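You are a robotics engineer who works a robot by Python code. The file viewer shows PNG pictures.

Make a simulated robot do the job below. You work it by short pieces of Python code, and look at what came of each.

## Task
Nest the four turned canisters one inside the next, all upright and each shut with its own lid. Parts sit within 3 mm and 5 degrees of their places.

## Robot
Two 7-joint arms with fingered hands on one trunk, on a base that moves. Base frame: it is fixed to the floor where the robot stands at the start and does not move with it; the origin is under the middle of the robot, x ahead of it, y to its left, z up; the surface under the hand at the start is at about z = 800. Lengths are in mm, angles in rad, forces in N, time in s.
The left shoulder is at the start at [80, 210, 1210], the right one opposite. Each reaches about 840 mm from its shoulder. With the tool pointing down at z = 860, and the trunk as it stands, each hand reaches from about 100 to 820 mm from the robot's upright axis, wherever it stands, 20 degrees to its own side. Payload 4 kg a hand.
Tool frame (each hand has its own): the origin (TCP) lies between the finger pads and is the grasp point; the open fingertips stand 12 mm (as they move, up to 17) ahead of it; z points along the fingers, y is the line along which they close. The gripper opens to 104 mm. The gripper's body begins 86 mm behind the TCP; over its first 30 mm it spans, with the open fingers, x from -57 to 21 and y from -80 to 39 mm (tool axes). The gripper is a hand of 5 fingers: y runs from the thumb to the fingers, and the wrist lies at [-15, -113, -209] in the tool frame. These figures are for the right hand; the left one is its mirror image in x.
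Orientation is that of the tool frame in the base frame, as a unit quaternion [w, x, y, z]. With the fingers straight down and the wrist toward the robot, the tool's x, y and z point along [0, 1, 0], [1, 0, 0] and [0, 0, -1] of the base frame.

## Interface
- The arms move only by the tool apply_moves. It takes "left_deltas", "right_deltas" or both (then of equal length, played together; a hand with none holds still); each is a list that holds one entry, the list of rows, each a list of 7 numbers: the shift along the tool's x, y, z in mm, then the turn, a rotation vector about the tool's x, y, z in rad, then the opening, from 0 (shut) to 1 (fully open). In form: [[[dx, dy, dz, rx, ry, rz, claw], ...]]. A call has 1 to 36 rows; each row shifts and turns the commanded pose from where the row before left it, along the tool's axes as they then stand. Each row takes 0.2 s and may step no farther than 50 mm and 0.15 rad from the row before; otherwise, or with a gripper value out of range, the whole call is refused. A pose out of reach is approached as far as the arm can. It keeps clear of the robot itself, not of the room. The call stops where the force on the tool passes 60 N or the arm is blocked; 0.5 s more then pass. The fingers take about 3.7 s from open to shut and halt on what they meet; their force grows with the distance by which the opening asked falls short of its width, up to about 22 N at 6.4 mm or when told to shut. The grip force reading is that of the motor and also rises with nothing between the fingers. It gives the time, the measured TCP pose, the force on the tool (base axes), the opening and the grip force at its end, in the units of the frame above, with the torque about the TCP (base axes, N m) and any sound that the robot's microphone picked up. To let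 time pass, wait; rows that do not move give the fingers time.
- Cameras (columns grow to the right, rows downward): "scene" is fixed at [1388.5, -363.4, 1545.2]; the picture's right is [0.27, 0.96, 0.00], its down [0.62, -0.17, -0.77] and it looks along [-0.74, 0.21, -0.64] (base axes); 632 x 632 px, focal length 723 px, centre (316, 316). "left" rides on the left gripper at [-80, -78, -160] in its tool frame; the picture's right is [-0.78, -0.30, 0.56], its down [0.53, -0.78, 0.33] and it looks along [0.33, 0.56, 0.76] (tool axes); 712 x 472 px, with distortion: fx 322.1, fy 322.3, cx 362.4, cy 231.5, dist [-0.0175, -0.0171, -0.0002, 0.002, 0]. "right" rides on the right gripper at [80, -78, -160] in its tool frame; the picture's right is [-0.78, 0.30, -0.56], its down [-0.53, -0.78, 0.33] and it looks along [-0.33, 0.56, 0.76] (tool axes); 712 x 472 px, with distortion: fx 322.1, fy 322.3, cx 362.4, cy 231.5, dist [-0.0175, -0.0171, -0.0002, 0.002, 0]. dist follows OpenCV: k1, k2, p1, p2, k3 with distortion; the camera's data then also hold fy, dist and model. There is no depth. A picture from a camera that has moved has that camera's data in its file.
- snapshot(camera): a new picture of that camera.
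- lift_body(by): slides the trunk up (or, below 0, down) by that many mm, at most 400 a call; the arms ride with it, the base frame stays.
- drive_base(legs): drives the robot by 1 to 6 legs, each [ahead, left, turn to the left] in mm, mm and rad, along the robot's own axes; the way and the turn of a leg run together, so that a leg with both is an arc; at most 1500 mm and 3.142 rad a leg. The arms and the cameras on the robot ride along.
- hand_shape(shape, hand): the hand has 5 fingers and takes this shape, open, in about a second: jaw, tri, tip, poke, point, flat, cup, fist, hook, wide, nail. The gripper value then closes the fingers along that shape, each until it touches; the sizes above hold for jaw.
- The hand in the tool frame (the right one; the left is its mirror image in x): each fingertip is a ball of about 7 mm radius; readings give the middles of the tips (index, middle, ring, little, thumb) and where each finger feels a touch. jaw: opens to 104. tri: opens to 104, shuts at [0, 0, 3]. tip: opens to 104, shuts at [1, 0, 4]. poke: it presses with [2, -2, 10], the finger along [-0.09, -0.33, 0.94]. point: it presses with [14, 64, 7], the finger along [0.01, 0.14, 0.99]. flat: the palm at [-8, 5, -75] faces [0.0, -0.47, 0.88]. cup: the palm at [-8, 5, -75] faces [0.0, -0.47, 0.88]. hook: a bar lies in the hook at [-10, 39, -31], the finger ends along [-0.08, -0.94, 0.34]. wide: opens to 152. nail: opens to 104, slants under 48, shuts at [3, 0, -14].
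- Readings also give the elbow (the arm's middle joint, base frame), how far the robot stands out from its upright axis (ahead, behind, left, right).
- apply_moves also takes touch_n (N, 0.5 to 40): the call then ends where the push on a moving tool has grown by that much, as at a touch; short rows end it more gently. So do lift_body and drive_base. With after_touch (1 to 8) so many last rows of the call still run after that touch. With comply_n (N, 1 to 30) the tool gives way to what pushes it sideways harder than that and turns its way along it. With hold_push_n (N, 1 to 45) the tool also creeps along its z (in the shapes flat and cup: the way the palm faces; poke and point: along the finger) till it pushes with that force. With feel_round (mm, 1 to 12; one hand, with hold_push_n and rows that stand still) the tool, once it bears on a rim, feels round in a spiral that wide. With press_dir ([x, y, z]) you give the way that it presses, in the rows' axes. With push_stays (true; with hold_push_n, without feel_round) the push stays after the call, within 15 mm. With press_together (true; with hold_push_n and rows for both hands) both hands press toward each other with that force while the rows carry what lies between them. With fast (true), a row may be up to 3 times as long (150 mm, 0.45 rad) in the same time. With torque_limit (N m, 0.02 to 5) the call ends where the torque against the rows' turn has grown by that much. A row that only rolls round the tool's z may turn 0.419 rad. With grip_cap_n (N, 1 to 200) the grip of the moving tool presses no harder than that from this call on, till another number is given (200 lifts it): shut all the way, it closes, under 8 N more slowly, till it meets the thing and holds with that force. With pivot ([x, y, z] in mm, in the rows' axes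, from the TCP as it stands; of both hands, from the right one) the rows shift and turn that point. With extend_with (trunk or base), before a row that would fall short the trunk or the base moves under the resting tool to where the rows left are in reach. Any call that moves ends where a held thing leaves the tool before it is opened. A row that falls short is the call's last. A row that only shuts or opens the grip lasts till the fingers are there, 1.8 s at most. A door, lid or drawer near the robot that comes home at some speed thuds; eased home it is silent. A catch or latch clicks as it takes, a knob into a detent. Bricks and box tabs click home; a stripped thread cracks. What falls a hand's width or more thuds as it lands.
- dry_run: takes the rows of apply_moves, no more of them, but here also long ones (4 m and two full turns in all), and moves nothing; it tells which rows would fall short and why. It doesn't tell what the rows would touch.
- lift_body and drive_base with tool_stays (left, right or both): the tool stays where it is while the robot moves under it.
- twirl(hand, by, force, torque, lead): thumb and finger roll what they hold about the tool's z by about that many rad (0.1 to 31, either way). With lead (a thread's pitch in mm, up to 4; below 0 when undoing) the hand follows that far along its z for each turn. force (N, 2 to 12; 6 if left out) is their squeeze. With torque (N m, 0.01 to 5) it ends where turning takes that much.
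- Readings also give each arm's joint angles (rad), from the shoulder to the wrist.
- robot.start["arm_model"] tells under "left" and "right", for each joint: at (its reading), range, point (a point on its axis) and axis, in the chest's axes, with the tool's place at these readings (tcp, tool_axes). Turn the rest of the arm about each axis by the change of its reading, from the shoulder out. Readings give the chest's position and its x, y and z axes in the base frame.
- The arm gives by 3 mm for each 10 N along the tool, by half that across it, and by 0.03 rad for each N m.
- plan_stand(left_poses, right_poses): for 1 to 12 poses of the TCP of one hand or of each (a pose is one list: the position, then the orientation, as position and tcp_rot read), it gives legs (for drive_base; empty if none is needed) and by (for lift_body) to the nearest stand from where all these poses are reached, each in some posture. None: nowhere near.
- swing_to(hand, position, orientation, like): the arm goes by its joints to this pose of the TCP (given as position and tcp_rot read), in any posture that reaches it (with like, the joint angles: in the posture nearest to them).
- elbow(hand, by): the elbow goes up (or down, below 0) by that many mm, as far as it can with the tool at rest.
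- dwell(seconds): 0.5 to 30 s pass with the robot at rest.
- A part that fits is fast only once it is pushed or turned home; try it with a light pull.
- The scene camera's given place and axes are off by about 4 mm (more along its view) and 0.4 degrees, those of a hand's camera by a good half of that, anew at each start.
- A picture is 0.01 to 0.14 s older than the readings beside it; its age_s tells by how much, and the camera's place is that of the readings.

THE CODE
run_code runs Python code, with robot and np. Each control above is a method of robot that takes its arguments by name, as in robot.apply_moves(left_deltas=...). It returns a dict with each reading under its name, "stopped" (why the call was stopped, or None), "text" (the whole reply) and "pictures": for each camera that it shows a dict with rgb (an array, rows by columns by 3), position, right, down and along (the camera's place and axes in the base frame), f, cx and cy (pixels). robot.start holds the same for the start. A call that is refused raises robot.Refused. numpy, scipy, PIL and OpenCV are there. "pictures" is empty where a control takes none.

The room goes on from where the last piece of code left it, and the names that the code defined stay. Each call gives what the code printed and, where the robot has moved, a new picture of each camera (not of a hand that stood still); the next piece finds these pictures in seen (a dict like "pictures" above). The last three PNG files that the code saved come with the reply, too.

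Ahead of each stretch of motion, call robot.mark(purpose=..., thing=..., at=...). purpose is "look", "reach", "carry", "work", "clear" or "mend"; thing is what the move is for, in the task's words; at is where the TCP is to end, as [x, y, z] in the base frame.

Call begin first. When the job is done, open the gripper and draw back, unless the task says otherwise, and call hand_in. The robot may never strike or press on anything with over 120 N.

Request:
begin()

```text
The code runs in /workdir/runs/start0.
time: 0.0
left_position: [522.2, 83.4, 1161.2]
left_tcp_rot: [-0.001, 0.707, 0.707, 0.0]
left_wrist_force: [-0.1, 0.8, 1.2]
left_torque: [0.0, 0.0, 0.01]
left_gripper_width: 103.7
left_finger_force: 0.1
left_shape: jaw
left_fingertips: [[-6.3, 57.8, 2.2], [10.3, 58.3, 4.6], [27.8, 60.6, -0.7], [42.9, 57.7, -18.5], [0.0, -59.2, 2.6]]
left_joint angles: [-0.698, 1.276, 0.471, 1.639, -0.773, -2.016, -0.248]
left_elbow: [288.6, 22.6, 1106.4]
right_position: [481.7, -344.4, 1076.0]
right_tcp_rot: [-0.001, 0.707, 0.707, 0.001]
right_wrist_force: [0.0, -0.5, 0.3]
right_torque: [-0.01, -0.01, 0.03]
right_gripper_width: 103.6
right_finger_force: 0.1
right_shape: jaw
right_fingertips: [[6.1, 57.5, 3.3], [-10.8, 59.0, 4.0], [-27.9, 59.6, -0.3], [-43.5, 56.8, -19.3], [-0.5, -59.0, 2.0]]
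right_joint angles: [0.745, 0.913, -0.328, 1.845, 0.592, -2.014, -0.003]
right_elbow: [238.7, -368.7, 1012.5]
trunk travel left (down, up): [-585.0, 255.0]
robot x, y, heading: [0.2, 2.8, 0.002]
stands out: [599.0, 270.0, 299.0, 435.0]
chest position: [4.4, -1.3, 1209.2]
chest axes: [[1.0, 0.0, -0.0027], [0.0, 1.0, 0.0012], [0.0027, -0.0012, 1.0]]
at 0 s; pictures: scene, right, left
```

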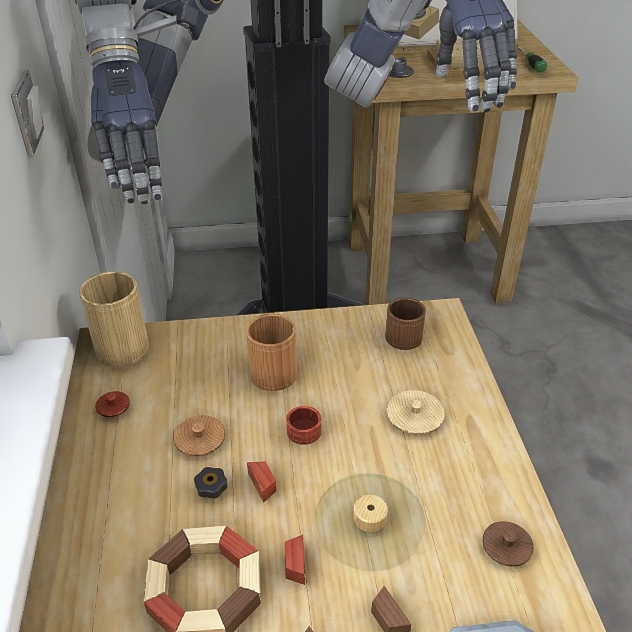

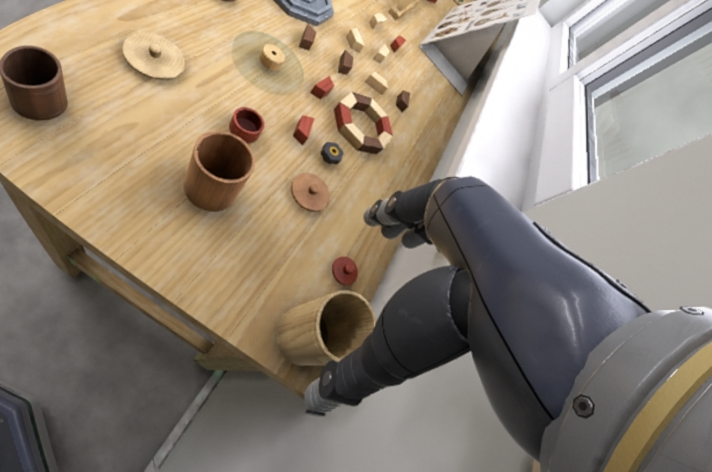

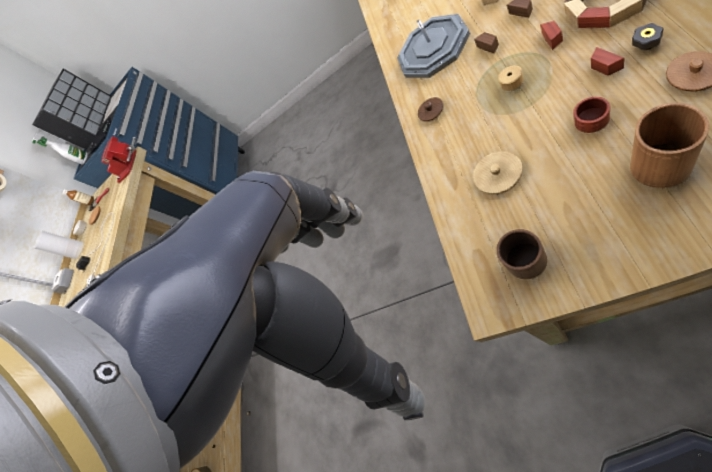

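```python
import numpy as np, cv2, json
from PIL import Image
S=robot.start
print(S.keys())
for k,p in S['pictures'].items():
    print(k,{a:(b if a!='rgb' else b.shape) for a,b in p.items()})
print(S['arm_model'])
P0=S['pictures']
def crop(p,x0,y0,x1,y1,s,name,grid=None):
    im=Image.fromarray(p['rgb'] if isinstance(p,dict) else p).crop((x0,y0,x1,y1)).resize((int((x1-x0)*s),int((y1-y0)*s)),Image.BICUBIC)
    im.save(name); return im
crop(P0['scene'],60,250,340,480,4,'a.png')
crop(P0['scene'],330,270,570,590,4,'b.png')
```

```text
dict_keys(['stopped', 'text', 'time', 'left_position', 'left_tcp_rot', 'left_wrist_force', 'left_torque', 'left_gripper_width', 'left_finger_force', 'left_shape', 'left_fingertips', 'left_joint angles', 'left_elbow', 'right_position', 'right_tcp_rot', 'right_wrist_force', 'right_torque', 'right_gripper_width', 'right_finger_force', 'right_shape', 'right_fingertips', 'right_joint angles', 'right_elbow', 'trunk travel left (down, up)', 'robot x, y, heading', 'stands out', 'chest position', 'chest axes', 'pictures', 'arm_model'])
scene {'position': array([1388.5, -363.4, 1545.2]), 'right': array([0.2731, 0.962 , 0.    ]), 'down': array([ 0.6152, -0.1747, -0.7687]), 'along': array([-0.7395,  0.21  , -0.6396]), 'f': 723.1, 'cx': 316.0, 'cy': 316.0, 'age_s': 0.084, 'rgb': (632, 632, 3)}
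right {'position': array([ 403.6, -263.4, 1233.6]), 'right': array([ 0.2977, -0.777 ,  0.5546]), 'down': array([-0.7774, -0.5345, -0.3317]), 'along': array([ 0.5542, -0.3324, -0.7631]), 'f': 322.1, 'cx': 362.4, 'cy': 231.5, 'fy': 322.3, 'dist': array([-0.0175, -0.0171, -0.0002,  0.002 ,  0.    ]), 'model': 'radial', 'age_s': 0.046, 'rgb': (472, 712, 3)}
left {'position': array([ 445.9,    4.8, 1319.8]), 'right': array([-0.2971, -0.7751, -0.5576]), 'down': array([-0.7774,  0.5355, -0.33  ]), 'along': array([ 0.5545,  0.3355, -0.7616]), 'f': 322.1, 'cx': 362.4, 'cy': 231.5, 'fy': 322.3, 'dist': array([-0.0175, -0.0171, -0.0002,  0.002 ,  0.    ]), 'model': 'radial', 'age_s': 0.03, 'rgb': (472, 712, 3)}
{'left': {'at': [-0.69866, 1.27566, 0.47089, 1.63939, -0.77336, -2.01516, -0.24853], 'range': [[-1.8675, 1.8675], [-1.15192, 2.16421], [-2.56563, 2.56563], [0.03491, 2.56563], [-2.86234, 2.86234], [-2.00713, 2.00713], [-3.00197, 3.00197]], 'point': [[76.5, 211.6, 70.0], [76.7, 211.5, 0.0], [142.7, 156.1, -25.9], [287.0, 23.1, -103.5], [313.6, 56.6, -15.2], [402.6, 102.2, 162.5], [445.0, 102.1, 106.8]], 'axis': [[-0.0027, 0.0012, 1.0], [-0.6433, -0.7657, -0.0008], [-0.7333, 0.6158, 0.2882], [-0.4734, -0.7667, 0.4337], [-0.4366, -0.2234, -0.8715], [0.1956, -0.9691, 0.1504], [-0.6052, 0.0014, 0.7961]], 'slides': [False, False, False, False, False, False, False], 'tcp': [517.0, 86.8, -46.2], 'tool_axes': [[0.0002, 1.0, -0.0016], [1.0, -0.0002, 0.0042], [0.0042, -0.0016, -1.0]]}, 'right': {'at': [0.74456, 0.91281, -0.32847, 1.84551, 0.59114, -2.01359, -0.00349], 'range': [[-1.8675, 1.8675], [-1.15192, 2.16421], [-2.56563, 2.56563], [0.03491, 2.56563], [-2.86234, 2.86234], [-2.00713, 2.00713], [-3.00197, 3.00197]], 'point': [[76.5, -208.4, 70.6], [76.7, -208.5, 0.6], [129.2, -256.8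, -54.3], [238.9, -366.5, -197.2], [268.4, -355.6, -104.3], [362.2, -356.1, 76.8], [404.5, -356.2, 21.1]], 'axis': [[0.0027, -0.0012, -1.0], [-0.6777, -0.7354, -0.0009], [0.5835, -0.5369, -0.6093], [-0.4971, -0.8294, 0.2549], [0.4598, -0.0027, 0.888], [-0.0027, -1.0, -0.0016], [0.6054, -0.0003, -0.7959]], 'slides': [False, False, False, False, False, False, False], 'tcp': [476.6, -341.2, -131.9], 'tool_axes': [[-0.0001, 1.0, -0.0005], [1.0, 0.0001, 0.0045], [0.0045, -0.0005, -1.0]]}}
at 0 s; pictures: a.png, b.png
```

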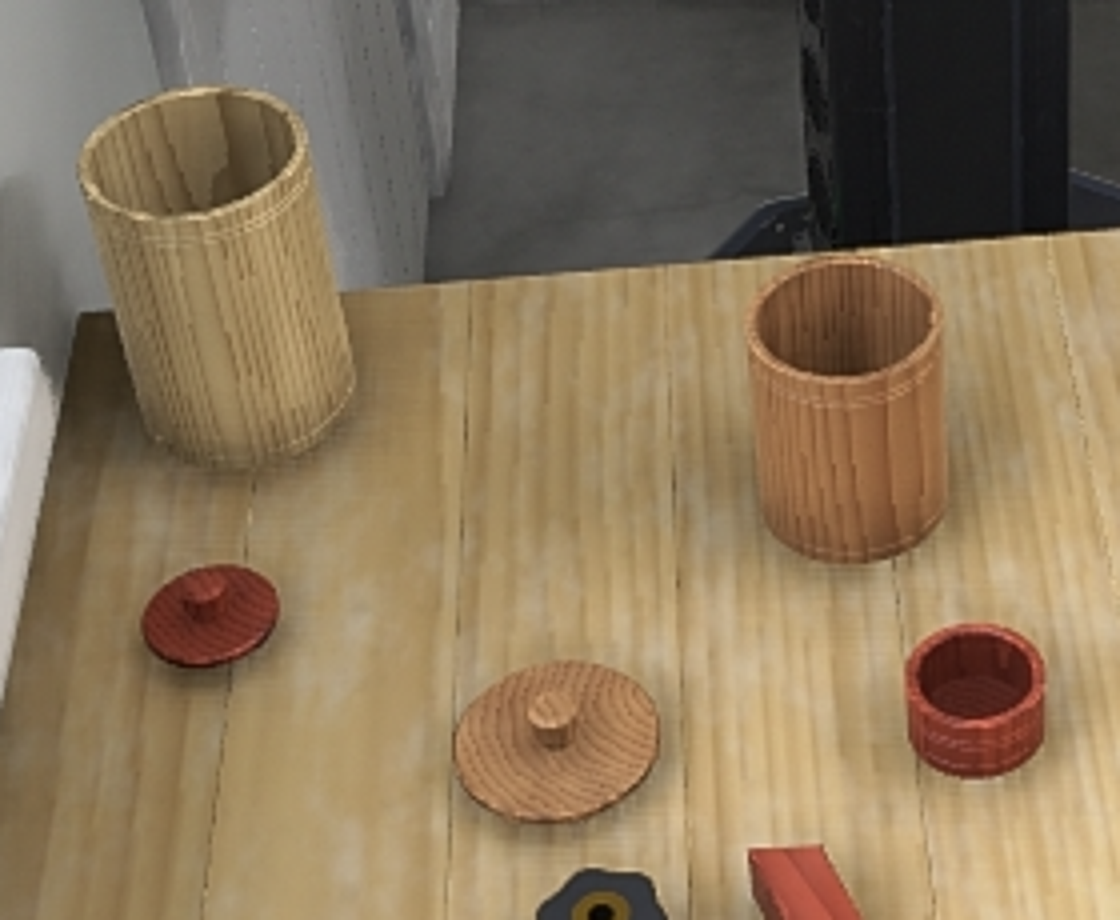

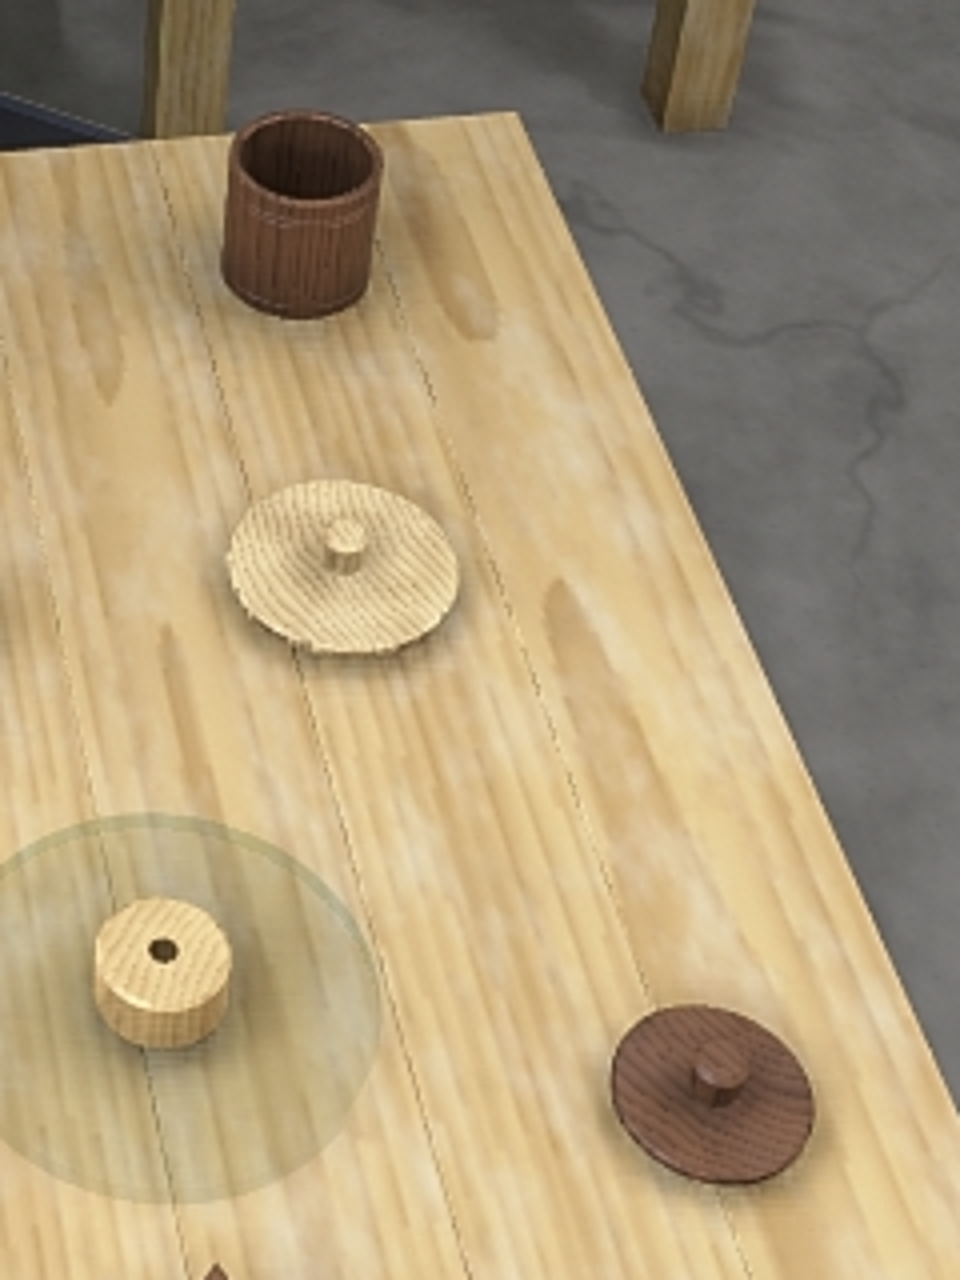

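```python
crop(P0['right'],0,20,280,230,4,'a.png')
crop(P0['right'],250,150,450,400,4,'b.png')
crop(P0['left'],400,30,712,300,4,'c.png')
```

```text
at 0 s; pictures: a.png, b.png, c.png
```

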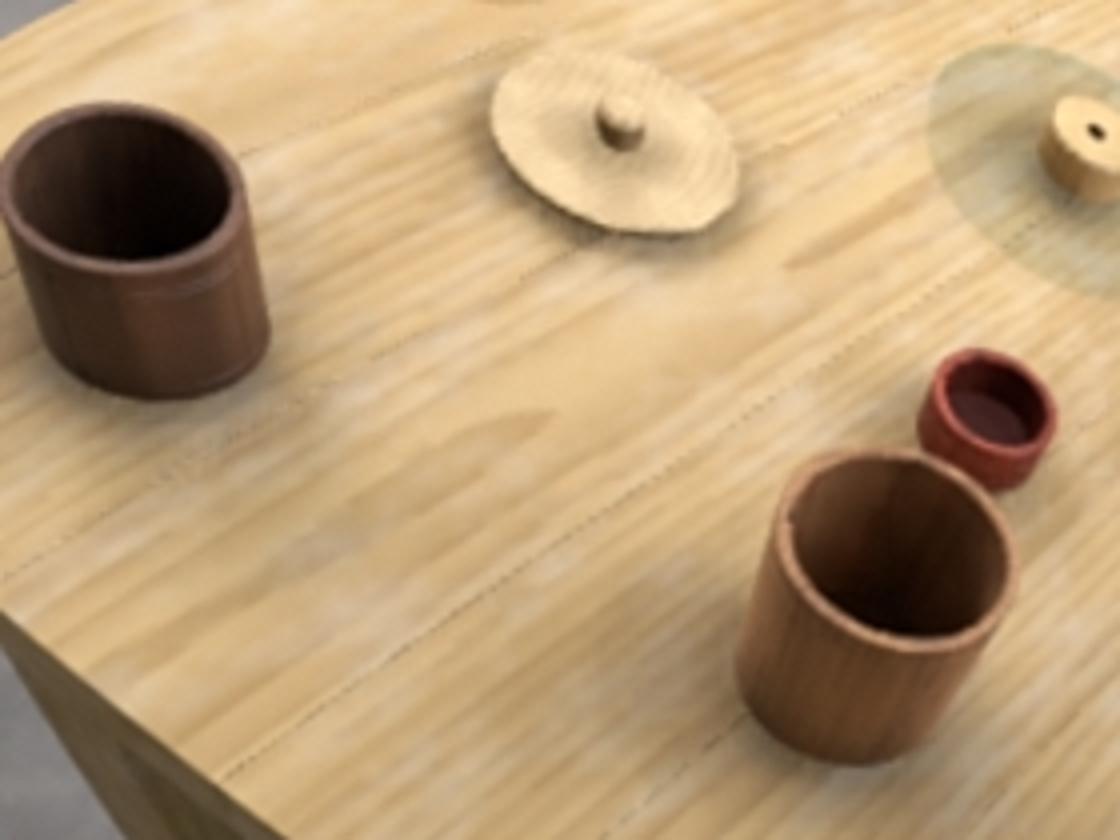

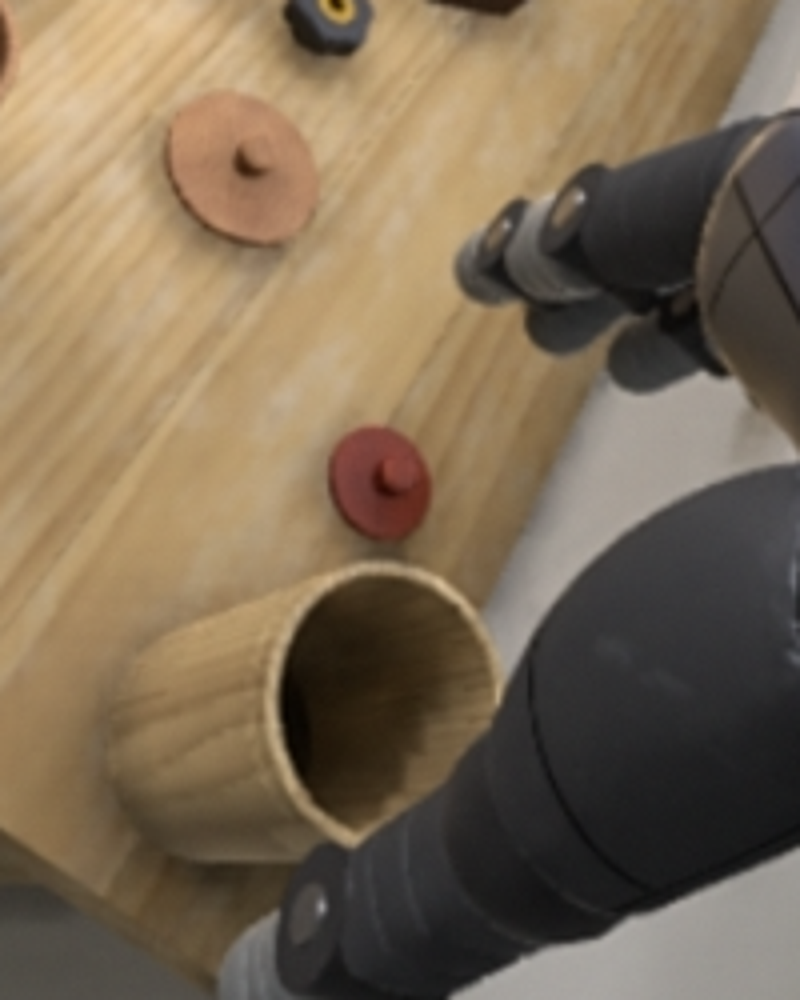

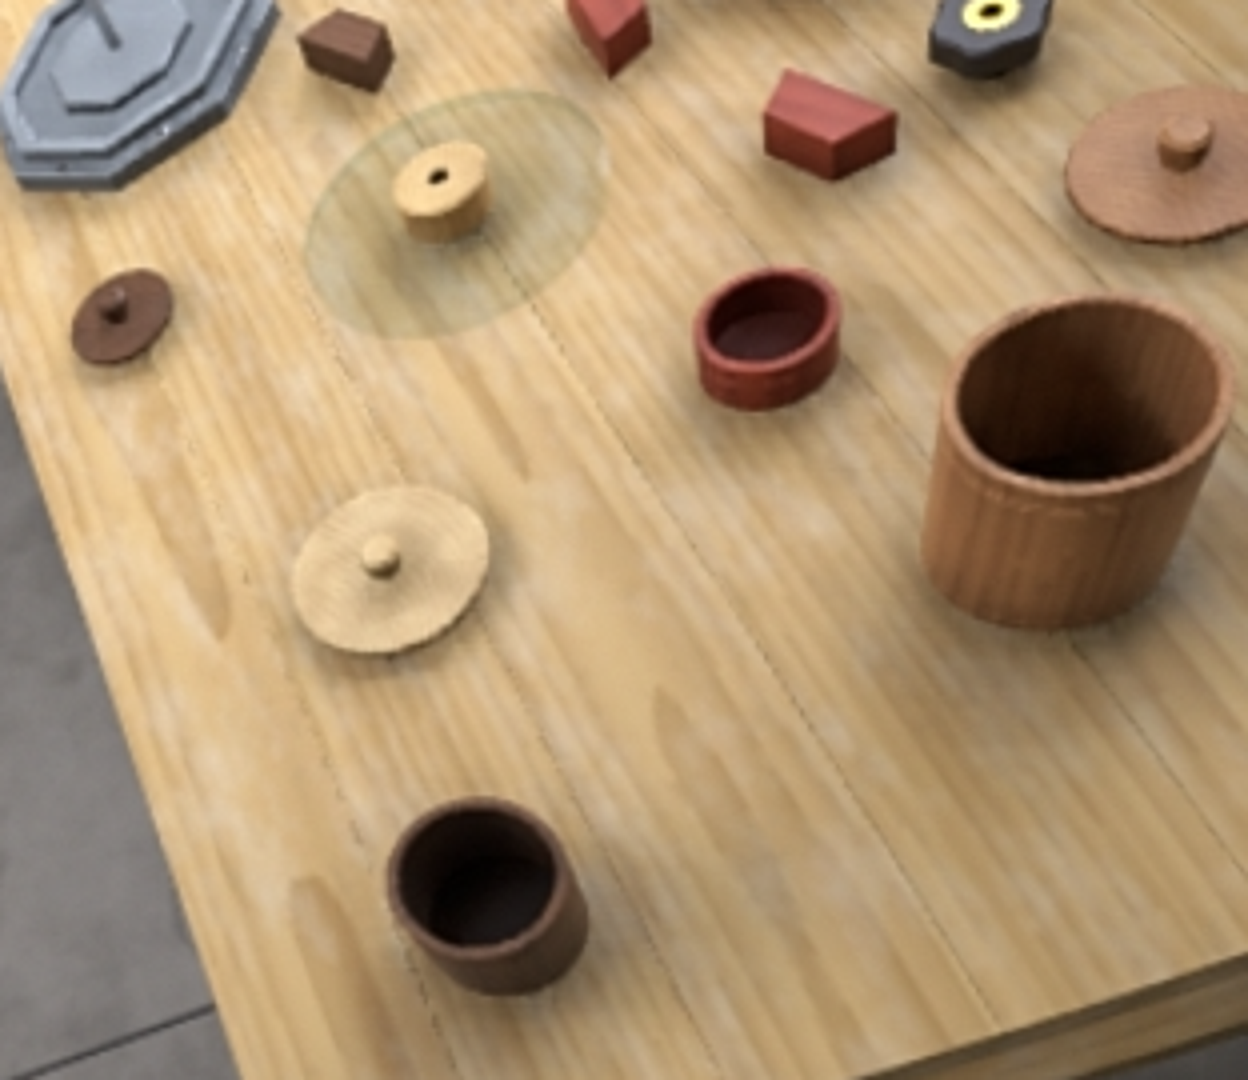

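```python
from scipy.spatial.transform import Rotation as Rot
from scipy.optimize import least_squares
def camR(p):
    R=np.array([p['right'],p['down'],p['along']],float)
    u,s,vt=np.linalg.svd(R); return u@vt
def Kd(p):
    K=np.array([[p['f'],0,p['cx']],[0,p.get('fy',p['f']),p['cy']],[0,0,1.]]); d=np.array(p.get('dist',np.zeros(5)),float); return K,d
def proj(p,X):
    X=np.atleast_2d(np.array(X,float)); K,d=Kd(p)
    Xc=(X-p['position'])@camR(p).T
    x=Xc[:,0]/Xc[:,2]; y=Xc[:,1]/Xc[:,2]; r2=x*x+y*y
    k=1+d[0]*r2+d[1]*r2*r2+d[4]*r2**3
    xd=x*k+2*d[2]*x*y+d[3]*(r2+2*x*x); yd=y*k+d[2]*(r2+2*y*y)+2*d[3]*x*y
    return np.c_[K[0,0]*xd+K[0,2],K[1,1]*yd+K[1,2]]
def ray(p,uv):
    K,d=Kd(p); uv=np.atleast_2d(np.array(uv,float))
    n=cv2.undistortPointsIter(uv.reshape(-1,1,2),K,d,None,None,(3,50,1e-8)).reshape(-1,2)
    r=np.c_[n,np.ones(len(n))]@camR(p); return r/np.linalg.norm(r,axis=1,keepdims=True)
def onz(p,uv,z):
    r=ray(p,uv); t=(z-p['position'][2])/r[:,2]; return p['position']+r*t[:,None]
def tri(obs):
    A=np.zeros((3,3));b=np.zeros(3)
    for p,uv in obs:
        r=ray(p,uv)[0]; M=np.eye(3)-np.outer(r,r); A+=M;b+=M@p['position']
    X=np.linalg.solve(A,b)
    return X,[np.round(proj(p,X)[0]-uv,1) for p,uv in obs]
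def c(x0,y0,s,u,v): return np.array([x0+u/s-0.5,y0+v/s-0.5])
sa=lambda u,v:(P0['scene'],c(60,250,4,u,v)); sb=lambda u,v:(P0['scene'],c(330,270,4,u,v))
ra=lambda u,v:(P0['right'],c(0,20,4,u,v)); rb=lambda u,v:(P0['right'],c(250,150,4,u,v)); la=lambda u,v:(P0['left'],c(400,30,4,u,v))
pts={
'hub hole':[sb(163,950),ra(1096,131),la(438,176)],
'knob hole':[sa(601,913),rb(338,5),la(991,11)],
'lidA knob':[sb(346,535),ra(622,111),la(380,550)],
'lidB knob':[sa(551,709),rb(258,153),la(1187,131)],
'lidC knob':[sb(721,1064),la(113,298)],
'lidD knob':[sa(206,588),rb(398,472)],
'A rim':[sa(194,154),rb(385,705)],
'B rim':[sa(845,318),ra(896,549),la(1086,393)],
'C rim':[sb(306,158),ra(122,187),la(478,878)],
'D rim':[sa(975,673),ra(994,401),la(768,318)],
'corner':[sb(517,112),(P0['left'],np.array([475,340.]))],
}
for k,o in pts.items():
    X,e=tri(o); print(k,np.round(X,1),e)
```

```text
hub hole [ 911.9 -160.5  823.8] [array([ 0.6, -0.3]), array([0.4, 0.3]), array([0. , 0.1])]
knob hole [ 814.3 -337.1  819.6] [array([-0.2, -0.1]), array([0.1, 0. ]), array([-0.2,  0.2])]
lidA knob [765.  -43.6 818. ] [array([-0. , -0.2]), array([0.6, 0.2]), array([-0.3,  0.3])]
lidB knob [ 724.5 -338.9  816.9] [array([ 0.1, -0.2]), array([ 0.9, -0. ]), array([-0.5,  1. ])]
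lidC knob [988.5 -18.  817.1] [array([-0.4,  0.1]), array([-0.2,  0.1])]
lidD knob [ 634.9 -446.2  815.1] [array([-0., -0.]), array([-0., -0.])]
A rim [ 515.7 -425.4  912.9] [array([0.1, 0. ]), array([0.1, 0.1])]
B rim [ 633.2 -215.1  883.9] [array([-0.2, -0.3]), array([ 1. , -0.1]), array([-0.7,  1. ])]
C rim [ 6.095e+02 -7.000e-01  8.534e+02] [array([-0.1, -0.2]), array([-0.1,  0.6]), array([-0.5, -0.3])]
D rim [ 752.6 -200.4  823.1] [array([ 0.1, -0.4]), array([0.8, 0.5]), array([-0.7,  0.5])]
corner [538.4 126.  793.8] [array([-0.4,  0.1]), array([-0.5,  0. ])]
at 0 s; pictures: none, as the robot has not moved
```

```python
from scipy.ndimage import map_coordinates, gaussian_filter
from PIL import ImageDraw
def circ(cx,cy,z,r,n=90,a0=0,a1=2*np.pi):
    a=np.linspace(a0,a1,n,endpoint=False); return np.c_[cx+r*np.cos(a),cy+r*np.sin(a),np.full(n,z)]
def fitcirc(obs,x0,fixz=None):
    def res(v):
        z=v[2] if fixz is None else fixz
        out=[]
        for p,uv in obs:
            Q=proj(p,circ(v[0],v[1],z,v[3],720))
            d=np.linalg.norm(Q-uv,axis=1); i=d.argmin()
            t=Q[(i+1)%720]-Q[i-1]; t/=np.linalg.norm(t); out.append(t[0]*(uv-Q[i])[1]-t[1]*(uv-Q[i])[0])
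        return np.array(out)
    r=least_squares(res,x0,diff_step=1e-4); return np.round(r.x,1),np.round(np.sqrt(np.mean(r.fun**2)),2)
def ov(p,curves,x0,y0,x1,y1,s,name=None,gamma=1.0):
    a=p['rgb']
    if gamma!=1: a=(255*(a/255.)**gamma).astype(np.uint8)
    im=Image.fromarray(a).crop((x0,y0,x1,y1)).resize((int((x1-x0)*s),int((y1-y0)*s)),Image.BICUBIC)
    d=ImageDraw.Draw(im)
    cols=[(0,255,0),(0,255,255),(255,0,255),(255,255,0),(0,80,255)]
    for i,X in enumerate(curves):
        for u,v in proj(p,X):
            u=(u+0.5-x0)*s; v=(v+0.5-y0)*s; d.ellipse((u-1,v-1,u+1,v+1),fill=cols[i%5])
    if name: im.save(name)
    return im
def around(p,X,half,curves=[],size=500,gamma=1.0):
    u,v=np.round(proj(p,X)[0]).astype(int); return ov(p,curves,u-half,v-half,u+half,v+half,size/(2*half),gamma=gamma)
def tile(ims,nc,name):
    w,h=ims[0].size; nr=(len(ims)+nc-1)//nc
    T=Image.new('RGB',(w*nc,h*nr))
    for i,m in enumerate(ims): T.paste(m,((i%nc)*w,(i//nc)*h))
    T.save(name)
print('A',fitcirc([sa(79,168),sa(100,127),sa(150,96),sa(215,86),sa(280,101),sa(308,140),sa(285,186),sa(230,215),sa(165,223),sa(105,205),rb(375,561),rb(300,597),rb(267,700),rb(290,790),rb(450,585),rb(495,660)],[515,-425,913,40]))
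print('B',fitcirc([sa(747,322),sa(790,268),sa(850,254),sa(915,274),sa(942,315),sa(910,365),sa(845,384),sa(775,366),ra(776,520),ra(875,448),ra(980,485),ra(1017,575),ra(920,652),ra(820,615),la(940,410),la(1000,322),la(1105,294),la(1200,327),la(1232,385),la(1170,468),la(1065,494),la(975,467)],[633,-215,884,33]))
print('C',fitcirc([sb(229,156),sb(300,111),sb(383,162),sb(310,205),ra(0,185),ra(105,101),ra(210,138),ra(245,200),ra(135,274),ra(40,245),la(388,880),la(478,796),la(568,872),la(480,960)],[609,0,853,27]))
print('D',fitcirc([sa(906,674),sa(975,622),sa(1045,672),sa(975,724),ra(932,388),ra(980,348),ra(1056,412),ra(1008,456),la(695,333),la(785,267),la(840,308),la(750,374)],[752,-200,823,22]))
print('lA',fitcirc([sb(227,562),sb(335,479),sb(460,572),sb(355,652),ra(491,115),ra(575,49),ra(738,175),ra(660,232),ra(550,199),la(293,590),la(405,485),la(489,545),la(375,652)],[765,-43,805,38]))
print('lB',fitcirc([sa(455,748),sa(565,660),sa(660,733),sa(550,819),rb(169,150),rb(222,90),rb(318,182),rb(268,243),la(1067,175),la(1195,85),la(1170,238)],[724,-339,805,33]))
print('lC',fitcirc([sb(612,1085),sb(698,1005),sb(815,1105),sb(730,1181),la(72,335),la(143,269),la(173,298),la(103,363)],[988,-18,805,27]))
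print('lD',fitcirc([sa(143,622),sa(222,564),sa(279,606),sa(200,664),rb(331,475),rb(375,426),rb(432,488),rb(385,540)],[635,-446,805,22]))
```

```text
A (array([ 517.3, -425.6,  914.8,   39.5]), np.float64(0.53))
B (array([ 634.3, -215.5,  884.5,   34.1]), np.float64(0.43))
C (array([ 6.099e+02, -5.000e-01,  8.544e+02,  2.860e+01]), np.float64(0.49))
D (array([ 752.6, -200.3,  823.1,   23.3]), np.float64(0.27))
lA (array([765. , -43.1, 804. ,  40.1]), np.float64(0.35))
lB (array([ 725.1, -338.8,  803.3,   34.1]), np.float64(0.49))
lC (array([988.3, -17.4, 803.2,  29.1]), np.float64(0.1))
lD (array([ 634.4, -446.9,  802.1,   23.6]), np.float64(0.21))
at 0 s; pictures: none, as the robot has not moved
```

```python
G={'A':[517.3,-425.6,914.8,39.5],'B':[634.3,-215.5,884.5,34.1],'C':[609.9,-0.5,854.4,28.6],'D':[752.6,-200.3,823.1,23.3],
'lA':[765,-43.1,804,40.1],'lB':[725.1,-338.8,803.3,34.1],'lC':[988.3,-17.4,803.2,29.1],'lD':[634.4,-446.9,802.1,23.6]}
print('Ai',fitcirc([sa(92,166),sa(215,95),sa(295,141),sa(165,215),rb(375,574),rb(281,700),rb(485,660)],[515,-425,913,36],fixz=914.8))
print('Bi',fitcirc([sa(757,322),sa(850,263),sa(932,315),sa(845,375),ra(792,525),ra(875,459),ra(1006,572),ra(920,637),la(960,405),la(1105,305),la(1218,385),la(1065,480)],[633,-215,884,30]))
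print('Ci',fitcirc([sb(241,156),sb(302,119),sb(372,162),sb(310,198),ra(14,185),ra(105,111),ra(231,195),ra(135,260),la(401,880),la(478,808),la(556,872),la(480,946)],[609,0,853,25]))
print('Di',fitcirc([sa(918,674),sa(975,631),sa(1033,672),sa(975,716),ra(946,392),ra(985,360),ra(1044,412),ra(1006,443),la(708,332),la(783,277),la(829,309),la(752,363)],[752,-200,823,20]))
print('Af',fitcirc([sa(152,435),sa(190,463),sa(240,469),sa(300,452),sa(345,412),sa(355,380),rb(108,740),rb(125,815),rb(185,861),rb(130,660)],[515,-425,794,39]))
print('Bf',fitcirc([sa(765,515),sa(800,551),sa(855,563),sa(910,547),sa(945,505),ra(737,670),ra(775,735),ra(850,765),ra(905,745),la(922,550),la(960,607),la(1040,629),la(1120,610)],[633,-215,794,34]))
print('Cf',fitcirc([sb(223,280),sb(255,310),sb(300,318),sb(345,307),sb(370,280),ra(60,365),ra(150,399),ra(230,382),ra(270,335),la(440,972),la(505,995),la(565,970),la(588,920)],[609,0,794,28]))
print('Df',fitcirc([sa(910,738),sa(935,767),sa(978,777),sa(1020,763),sa(1043,732),ra(918,425),ra(1000,490),ra(1030,478),la(702,385),la(750,409),la(810,390),la(838,350)],[752,-200,794,23]))
ims=[]
for k in ['lA','lB','lC','lD']:
    g=G[k]
    for cam in ['scene','right','left']:
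        ims.append(around(P0[cam],g[:3],34,[],size=400))
tile(ims[:6],3,'a.png');tile(ims[6:],3,'b.png')
```

```text
Ai (array([ 517.8, -425.6, -218.7,   35. ]), np.float64(0.25))
Bi (array([ 634. , -215.9,  884.9,   30.1]), np.float64(0.47))
Ci (array([ 6.100e+02, -5.000e-01,  8.544e+02,  2.490e+01]), np.float64(0.44))
Di (array([ 752.7, -200.6,  823. ,   19. ]), np.float64(0.43))
Af (array([ 516.4, -425.5,  796.7,   40.2]), np.float64(0.52))
Bf (array([ 633.9, -214.8,  796.1,   33. ]), np.float64(0.47))
Cf (array([6.099e+02, 1.000e-01, 7.983e+02, 2.920e+01]), np.float64(0.41))
Df (array([ 753.5, -200.7,  798.3,   23.3]), np.float64(0.21))
at 0 s; pictures: a.png, b.png
```

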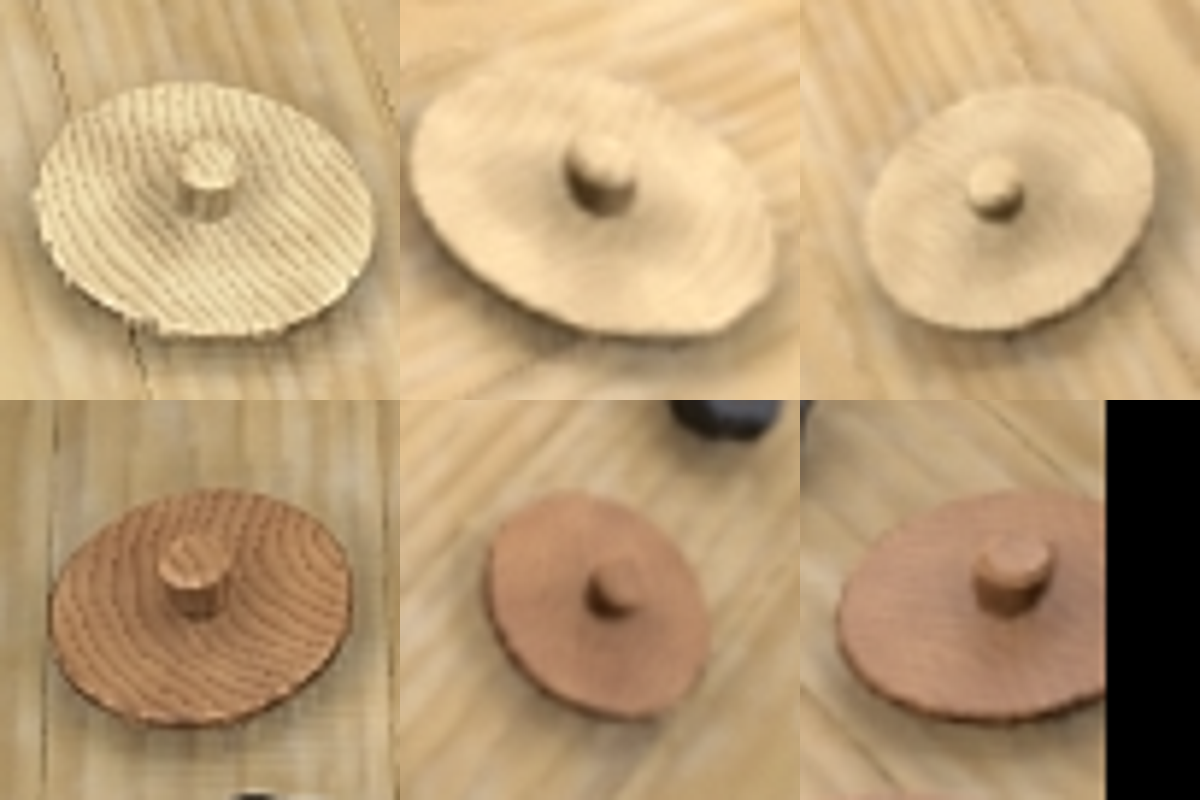

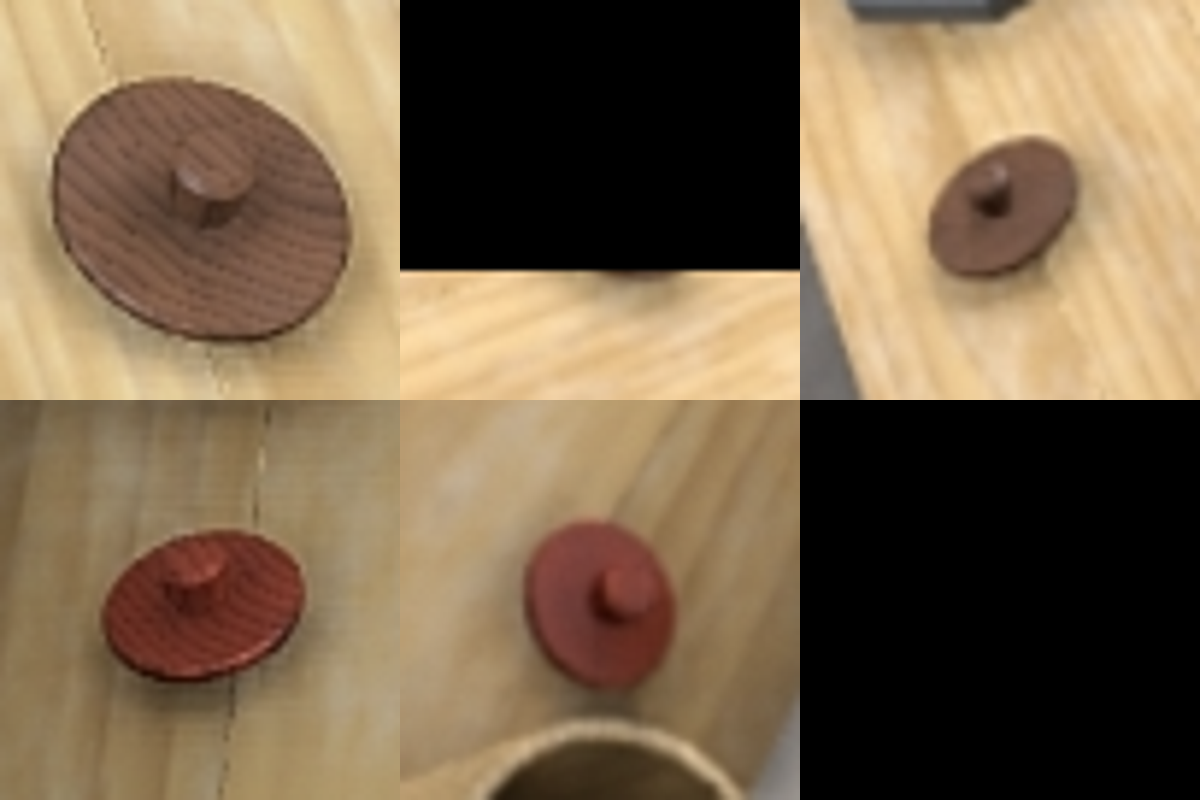

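```python
sc=P0['scene'];rc=P0['right'];lc=P0['left']
print('table corners',onz(sc,[(79.5,328),(459,298),(22,631),(606,631)],795))
print('right cam table edge',onz(rc,[(0,172),(150,280),(300,392)],795))
print('base outline L', [ (z,np.round(onz(lc,[(602,455),(640,438),(680,430),(711,434)],z))) for z in (100,200,300)])
print('base outline R', [ (z,np.round(onz(rc,[(0,382),(35,412),(58,470)],z))) for z in (100,200,300)])
print('base outline S', [ (z,np.round(onz(sc,[(238,314),(250,302),(330,293),(362,305)],z))) for z in (100,200,300)])
print('leg L',onz(lc,[(553,345),(568,338)],0),'leg R',onz(rc,[(72,277),(80,274),(197,365),(215,370)],0))
print('wall foot R',onz(rc,[(215,372),(145,470)],0), 'wall foot S',onz(sc,[(168,318),(172,252)],0))
crop(rc,0,150,360,472,3,'a.png'); crop(rc,340,0,712,320,3,'b.png'); crop(sc,0,0,316,400,3,'c.png')
```

```text
table corners [[ 447.05659268 -487.09630214  795.        ]
 [ 541.12616317  125.7692053   795.        ]
 [ 940.02479839 -561.45195695  795.        ]
 [1109.85251576   36.6788715   795.        ]]
right cam table edge [[ 514.68835565  -34.08986842  795.        ]
 [ 490.84972134 -223.90620658  795.        ]
 [ 448.31325581 -452.88251076  795.        ]]
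base outline L [(100, array([[ 245.,  111.,  100.],
       [ 253.,    2.,  100.],
       [ 236.,  -93.,  100.],
       [ 199., -152.,  100.]])), (200, array([[ 262.,  102.,  200.],
       [ 268.,    3.,  200.],
       [ 254.,  -85.,  200.],
       [ 220., -139.,  200.]])), (300, array([[ 278.,   93.,  300.],
       [ 284.,    3.,  300.],
       [ 271.,  -77.,  300.],
       [ 240., -127.,  300.]]))]
base outline R [(100, array([[ 252.,  -13.,  100.],
       [ 227., -119.,  100.],
       [ 132., -234.,  100.]])), (200, array([[ 266.,  -35.,  200.],
       [ 243., -132.,  200.],
       [ 156., -237.,  200.]])), (300, array([[ 279.,  -57.,  300.],
       [ 258., -145.,  300.],
       [ 180., -240.,  300.]]))]
base outline S [(100, array([[-359., -122.,  100.],
       [-408.,  -73.,  100.],
       [-382.,  187.,  100.],
       [-295.,  267.,  100.]])), (200, array([[-238., -138.,  200.],
       [-283.,  -93.,  200.],
       [-260.,  149.,  200.],
       [-179.,  223.,  200.]])), (300, array([[-117., -155.,  300.],
       [-159., -113.,  300.],
       [-137.,  111.,  300.],
       [ -62.,  180.,  300.]]))]
leg L [[555.28446568  73.86686724   0.        ]
 [556.20573368  20.70753211   0.        ]] leg R [[ 554.27911875   29.23097166    0.        ]
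 [ 571.73766031   17.79745755    0.        ]
 [ 478.64655876 -420.43948197    0.        ]
 [ 486.16215074 -479.88638268    0.        ]]
wall foot R [[ 480.75040426 -483.00083467    0.        ]
 [ 178.47509217 -434.64581816    0.        ]] wall foot S [[-522.72508654 -333.07665615    0.        ]
 [-905.09865766 -271.85940553    0.        ]]
at 0 s; pictures: a.png, b.png, c.png
```

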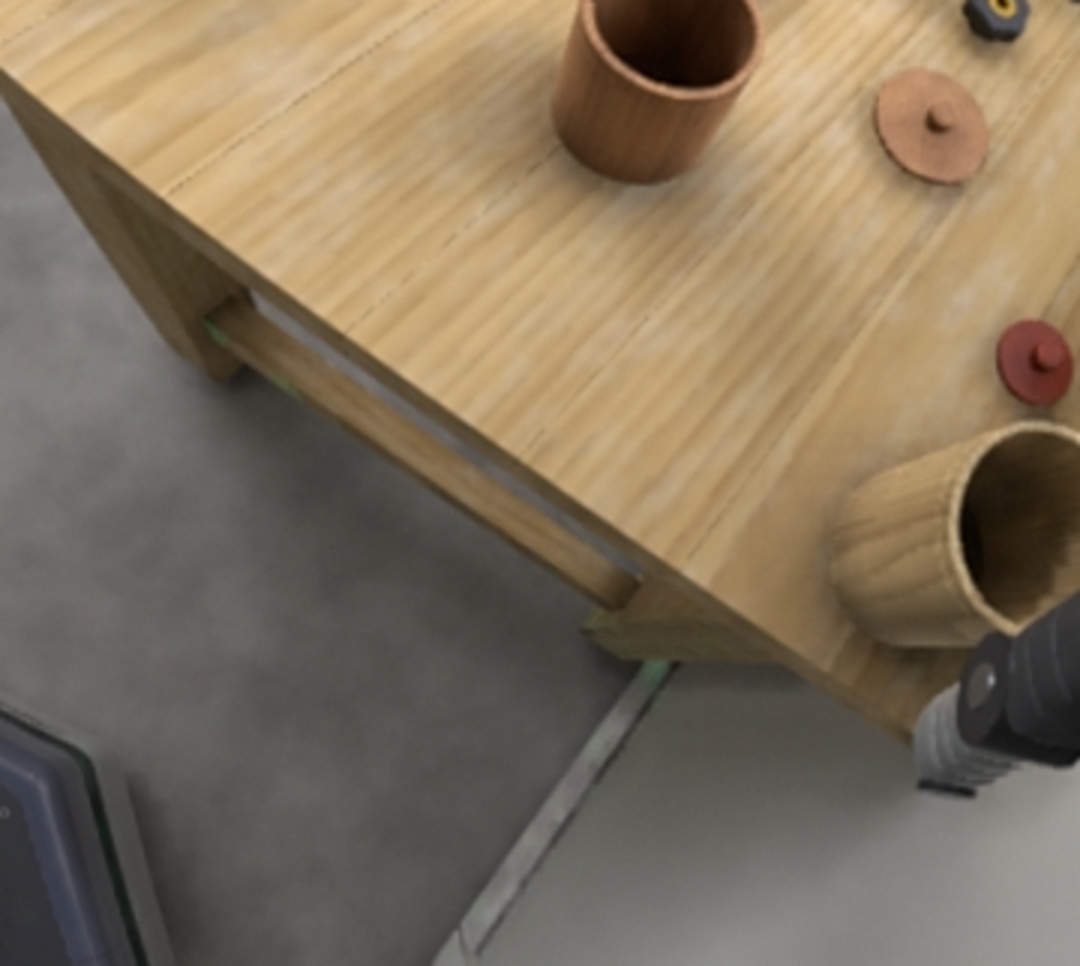

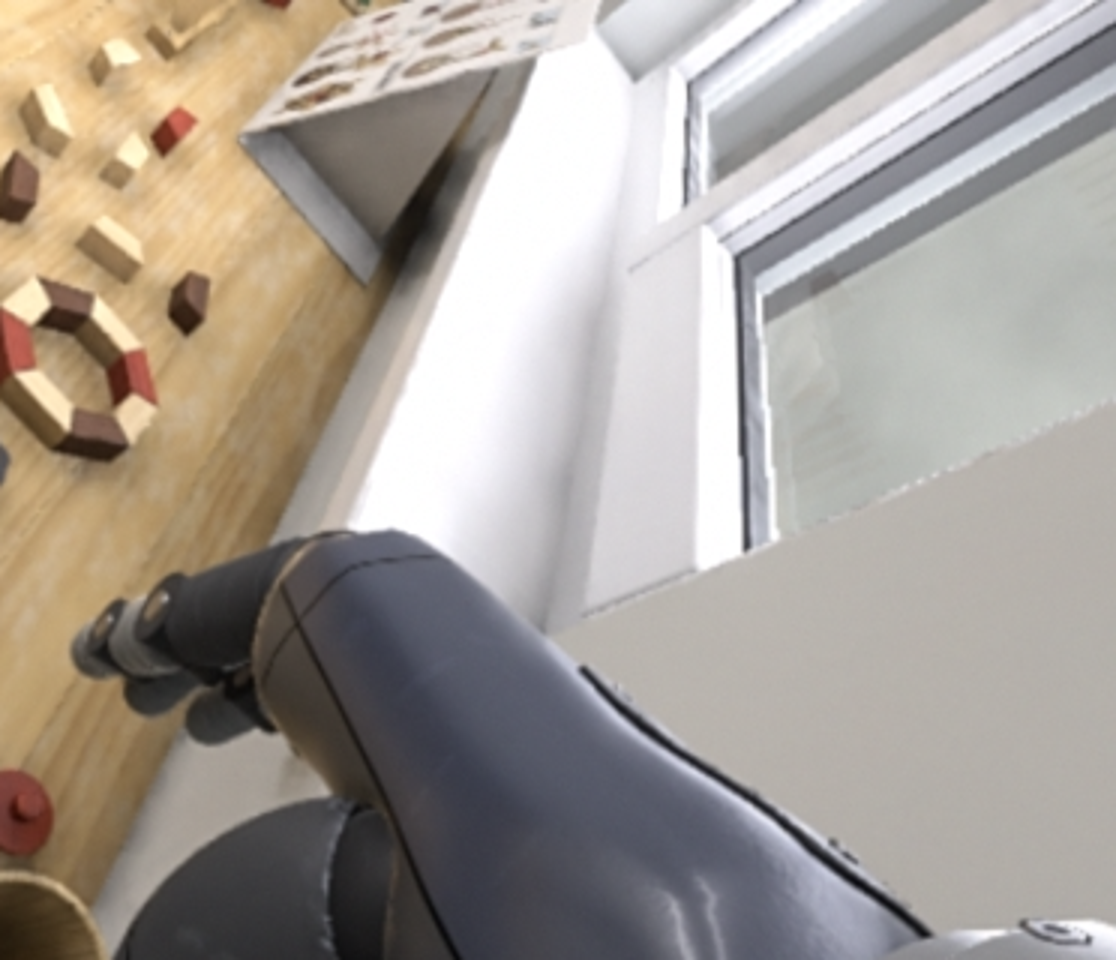

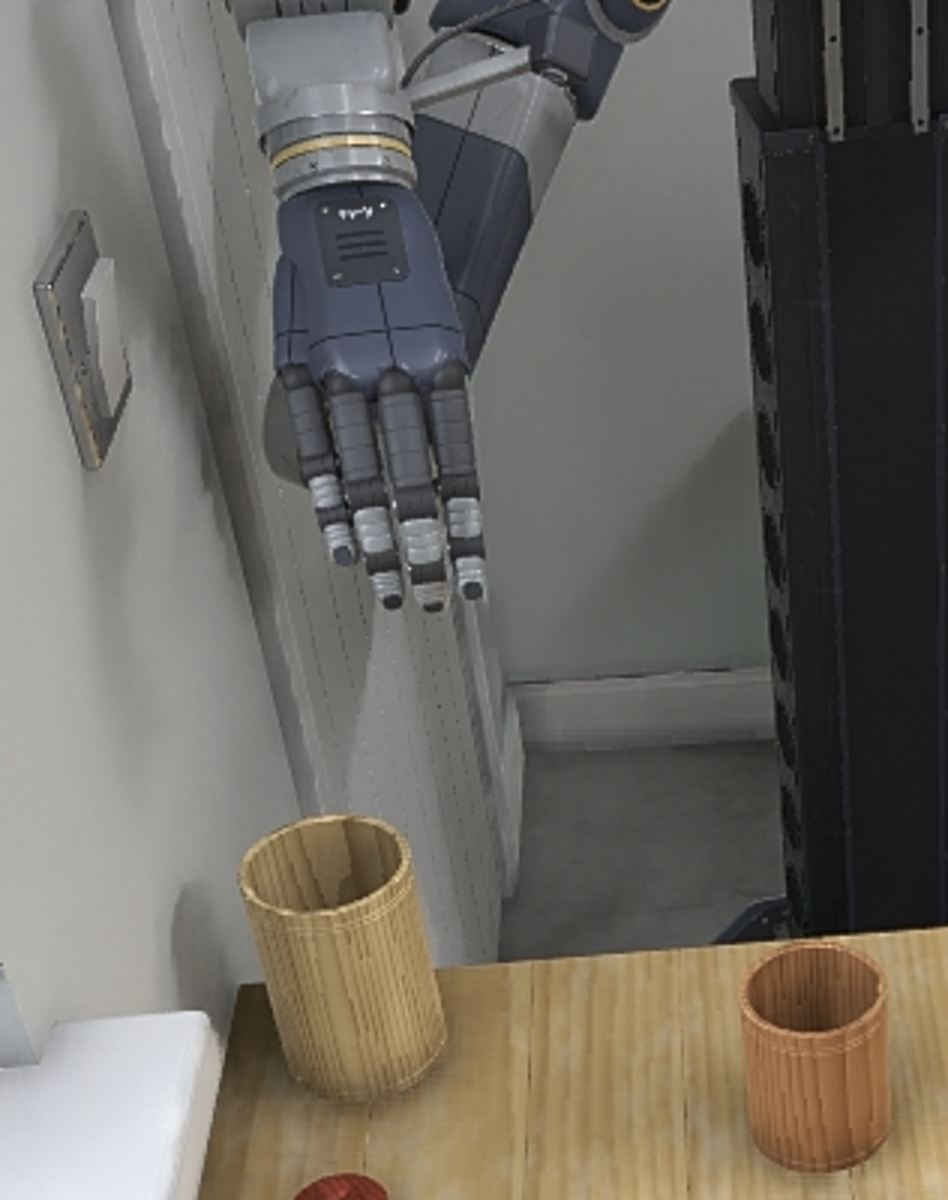

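```python
np.set_printoptions(suppress=True,precision=2,linewidth=160)
th=np.radians(-8.75); wd=np.array([np.cos(th),np.sin(th),0]); wn=np.array([-np.sin(th),np.cos(th),0])  # wn: away from wall
print('table edge offset',wn@[447,-487,0],wn@[940,-561.5,0],'skirting',wn@[480,-483,0])
print('edge right cam',onz(rc,[(340+95/3,905/3),(340+275/3,535/3),(340+380/3,310/3)],795)@wn)
def onwall(p,uv,o):
    r=ray(p,uv); t=(o-wn@p['position'])/(r@wn); return p['position']+r*t[:,None]
for o in (-380,-390,-400,-410,-420,-430):
    print(o,'sill S',onwall(sc,[(207/3,1012/3),(180/3,1195/3)],o).round().tolist(),'sill R',onwall(rc,[(340+352/3,528/3),(340+535/3,62/3)],o).round().tolist())
for o in (-410,-420,-430):
    print(o,'reveal S',onwall(sc,[(40/3,1062/3),(0,975/3),(55/3,1022/3)],o).round().tolist(),'reveal R',onwall(rc,[(340+555/3,635/3),(340+1110/3,405/3)],o).round().tolist())
    print('switch',onwall(sc,[(35/3,283/3),(75/3,212/3),(88/3,468/3)],o).round().tolist(),'door frame',onwall(sc,[(110/3,10/3),(300/3,810/3)],o).round().tolist())
AM=S['arm_model']
def fk(h,q):
    m=AM[h]; R=np.eye(3); t=np.zeros(3); pts=[]
    for i in range(7):
        p=np.array(m['point'][i]); a=np.array(m['axis'][i]); a=a/np.linalg.norm(a)
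        pts.append(R@p+t)
        Ri=Rot.from_rotvec(a*(q[i]-m['at'][i])).as_matrix()
        t=R@(p-Ri@p)+t; R=R@Ri
    return R@np.array(m['tcp'])+t, R@np.array(m['tool_axes']).T, np.array(pts)
for h in AM:
    t,R,pts=fk(h,np.zeros(7)); print(h,t,pts)
```

```text
table edge offset -413.3329019709067 -411.96900510912593 skirting -404.3593841847684
edge right cam [-416.15 -417.   -413.65]
-380 sill S [[621.0, -480.0, 921.0], [718.0, -495.0, 909.0]] sill R [[810.0, -509.0, 950.0], [1709.0, -648.0, 945.0]]
-390 sill S [[588.0, -485.0, 894.0], [689.0, -501.0, 882.0]] sill R [[832.0, -523.0, 934.0], [1781.0, -669.0, 929.0]]
-400 sill S [[555.0, -490.0, 867.0], [661.0, -506.0, 854.0]] sill R [[855.0, -536.0, 918.0], [1853.0, -690.0, 913.0]]
-410 sill S [[522.0, -495.0, 841.0], [632.0, -512.0, 827.0]] sill R [[877.0, -550.0, 903.0], [1926.0, -711.0, 897.0]]
-420 sill S [[489.0, -500.0, 814.0], [603.0, -518.0, 800.0]] sill R [[900.0, -563.0, 887.0], [1998.0, -732.0, 881.0]]
-430 sill S [[455.0, -505.0, 787.0], [574.0, -523.0, 772.0]] sill R [[922.0, -577.0, 871.0], [2070.0, -754.0, 865.0]]
-410 reveal S [[725.0, -526.0, 996.0], [732.0, -527.0, 1044.0], [700.0, -523.0, 993.0]] reveal R [[682.0, -520.0, 1063.0], [682.0, -520.0, 1227.0]]
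switch [[472.0, -488.0, 1190.0], [389.0, -475.0, 1188.0], [471.0, -487.0, 1107.0]] door frame [[243.0, -452.0, 1228.0], [241.0, -452.0, 757.0]]
-420 reveal S [[700.0, -533.0, 975.0], [707.0, -534.0, 1025.0], [673.0, -529.0, 972.0]] reveal R [[696.0, -532.0, 1054.0], [696.0, -532.0, 1226.0]]
switch [[437.0, -492.0, 1177.0], [351.0, -479.0, 1174.0], [435.0, -492.0, 1090.0]] door frame [[199.0, -456.0, 1216.0], [197.0, -455.0, 727.0]]
-430 reveal S [[674.0, -539.0, 954.0], [682.0, -540.0, 1006.0], [647.0, -535.0, 951.0]] reveal R [[709.0, -544.0, 1046.0], [709.0, -544.0, 1226.0]]
switch [[403.0, -497.0, 1163.0], [313.0, -483.0, 1160.0], [400.0, -497.0, 1074.0]] door frame [[155.0, -459.0, 1204.0], [153.0, -459.0, 697.0]]
left [  43.8   195.47 -835.48] [[  76.5   211.6    70.  ]
 [  76.71  211.51    0.  ]
 [  76.98  211.42  -89.98]
 [  57.56  211.16 -300.11]
 [  77.85  211.02 -396.11]
 [  78.41  210.82 -600.01]
 [  78.64  210.71 -670.01]]
right [  43.63 -194.48 -834.85] [[  76.5  -208.4    70.6 ]
 [  76.71 -208.49    0.6 ]
 [  76.89 -208.59  -89.42]
 [  57.52 -208.88 -299.45]
 [  77.72 -208.98 -395.43]
 [  78.25 -209.19 -599.38]
 [  78.4  -209.35 -669.32]]
at 0 s; pictures: none, as the robot has not moved
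```

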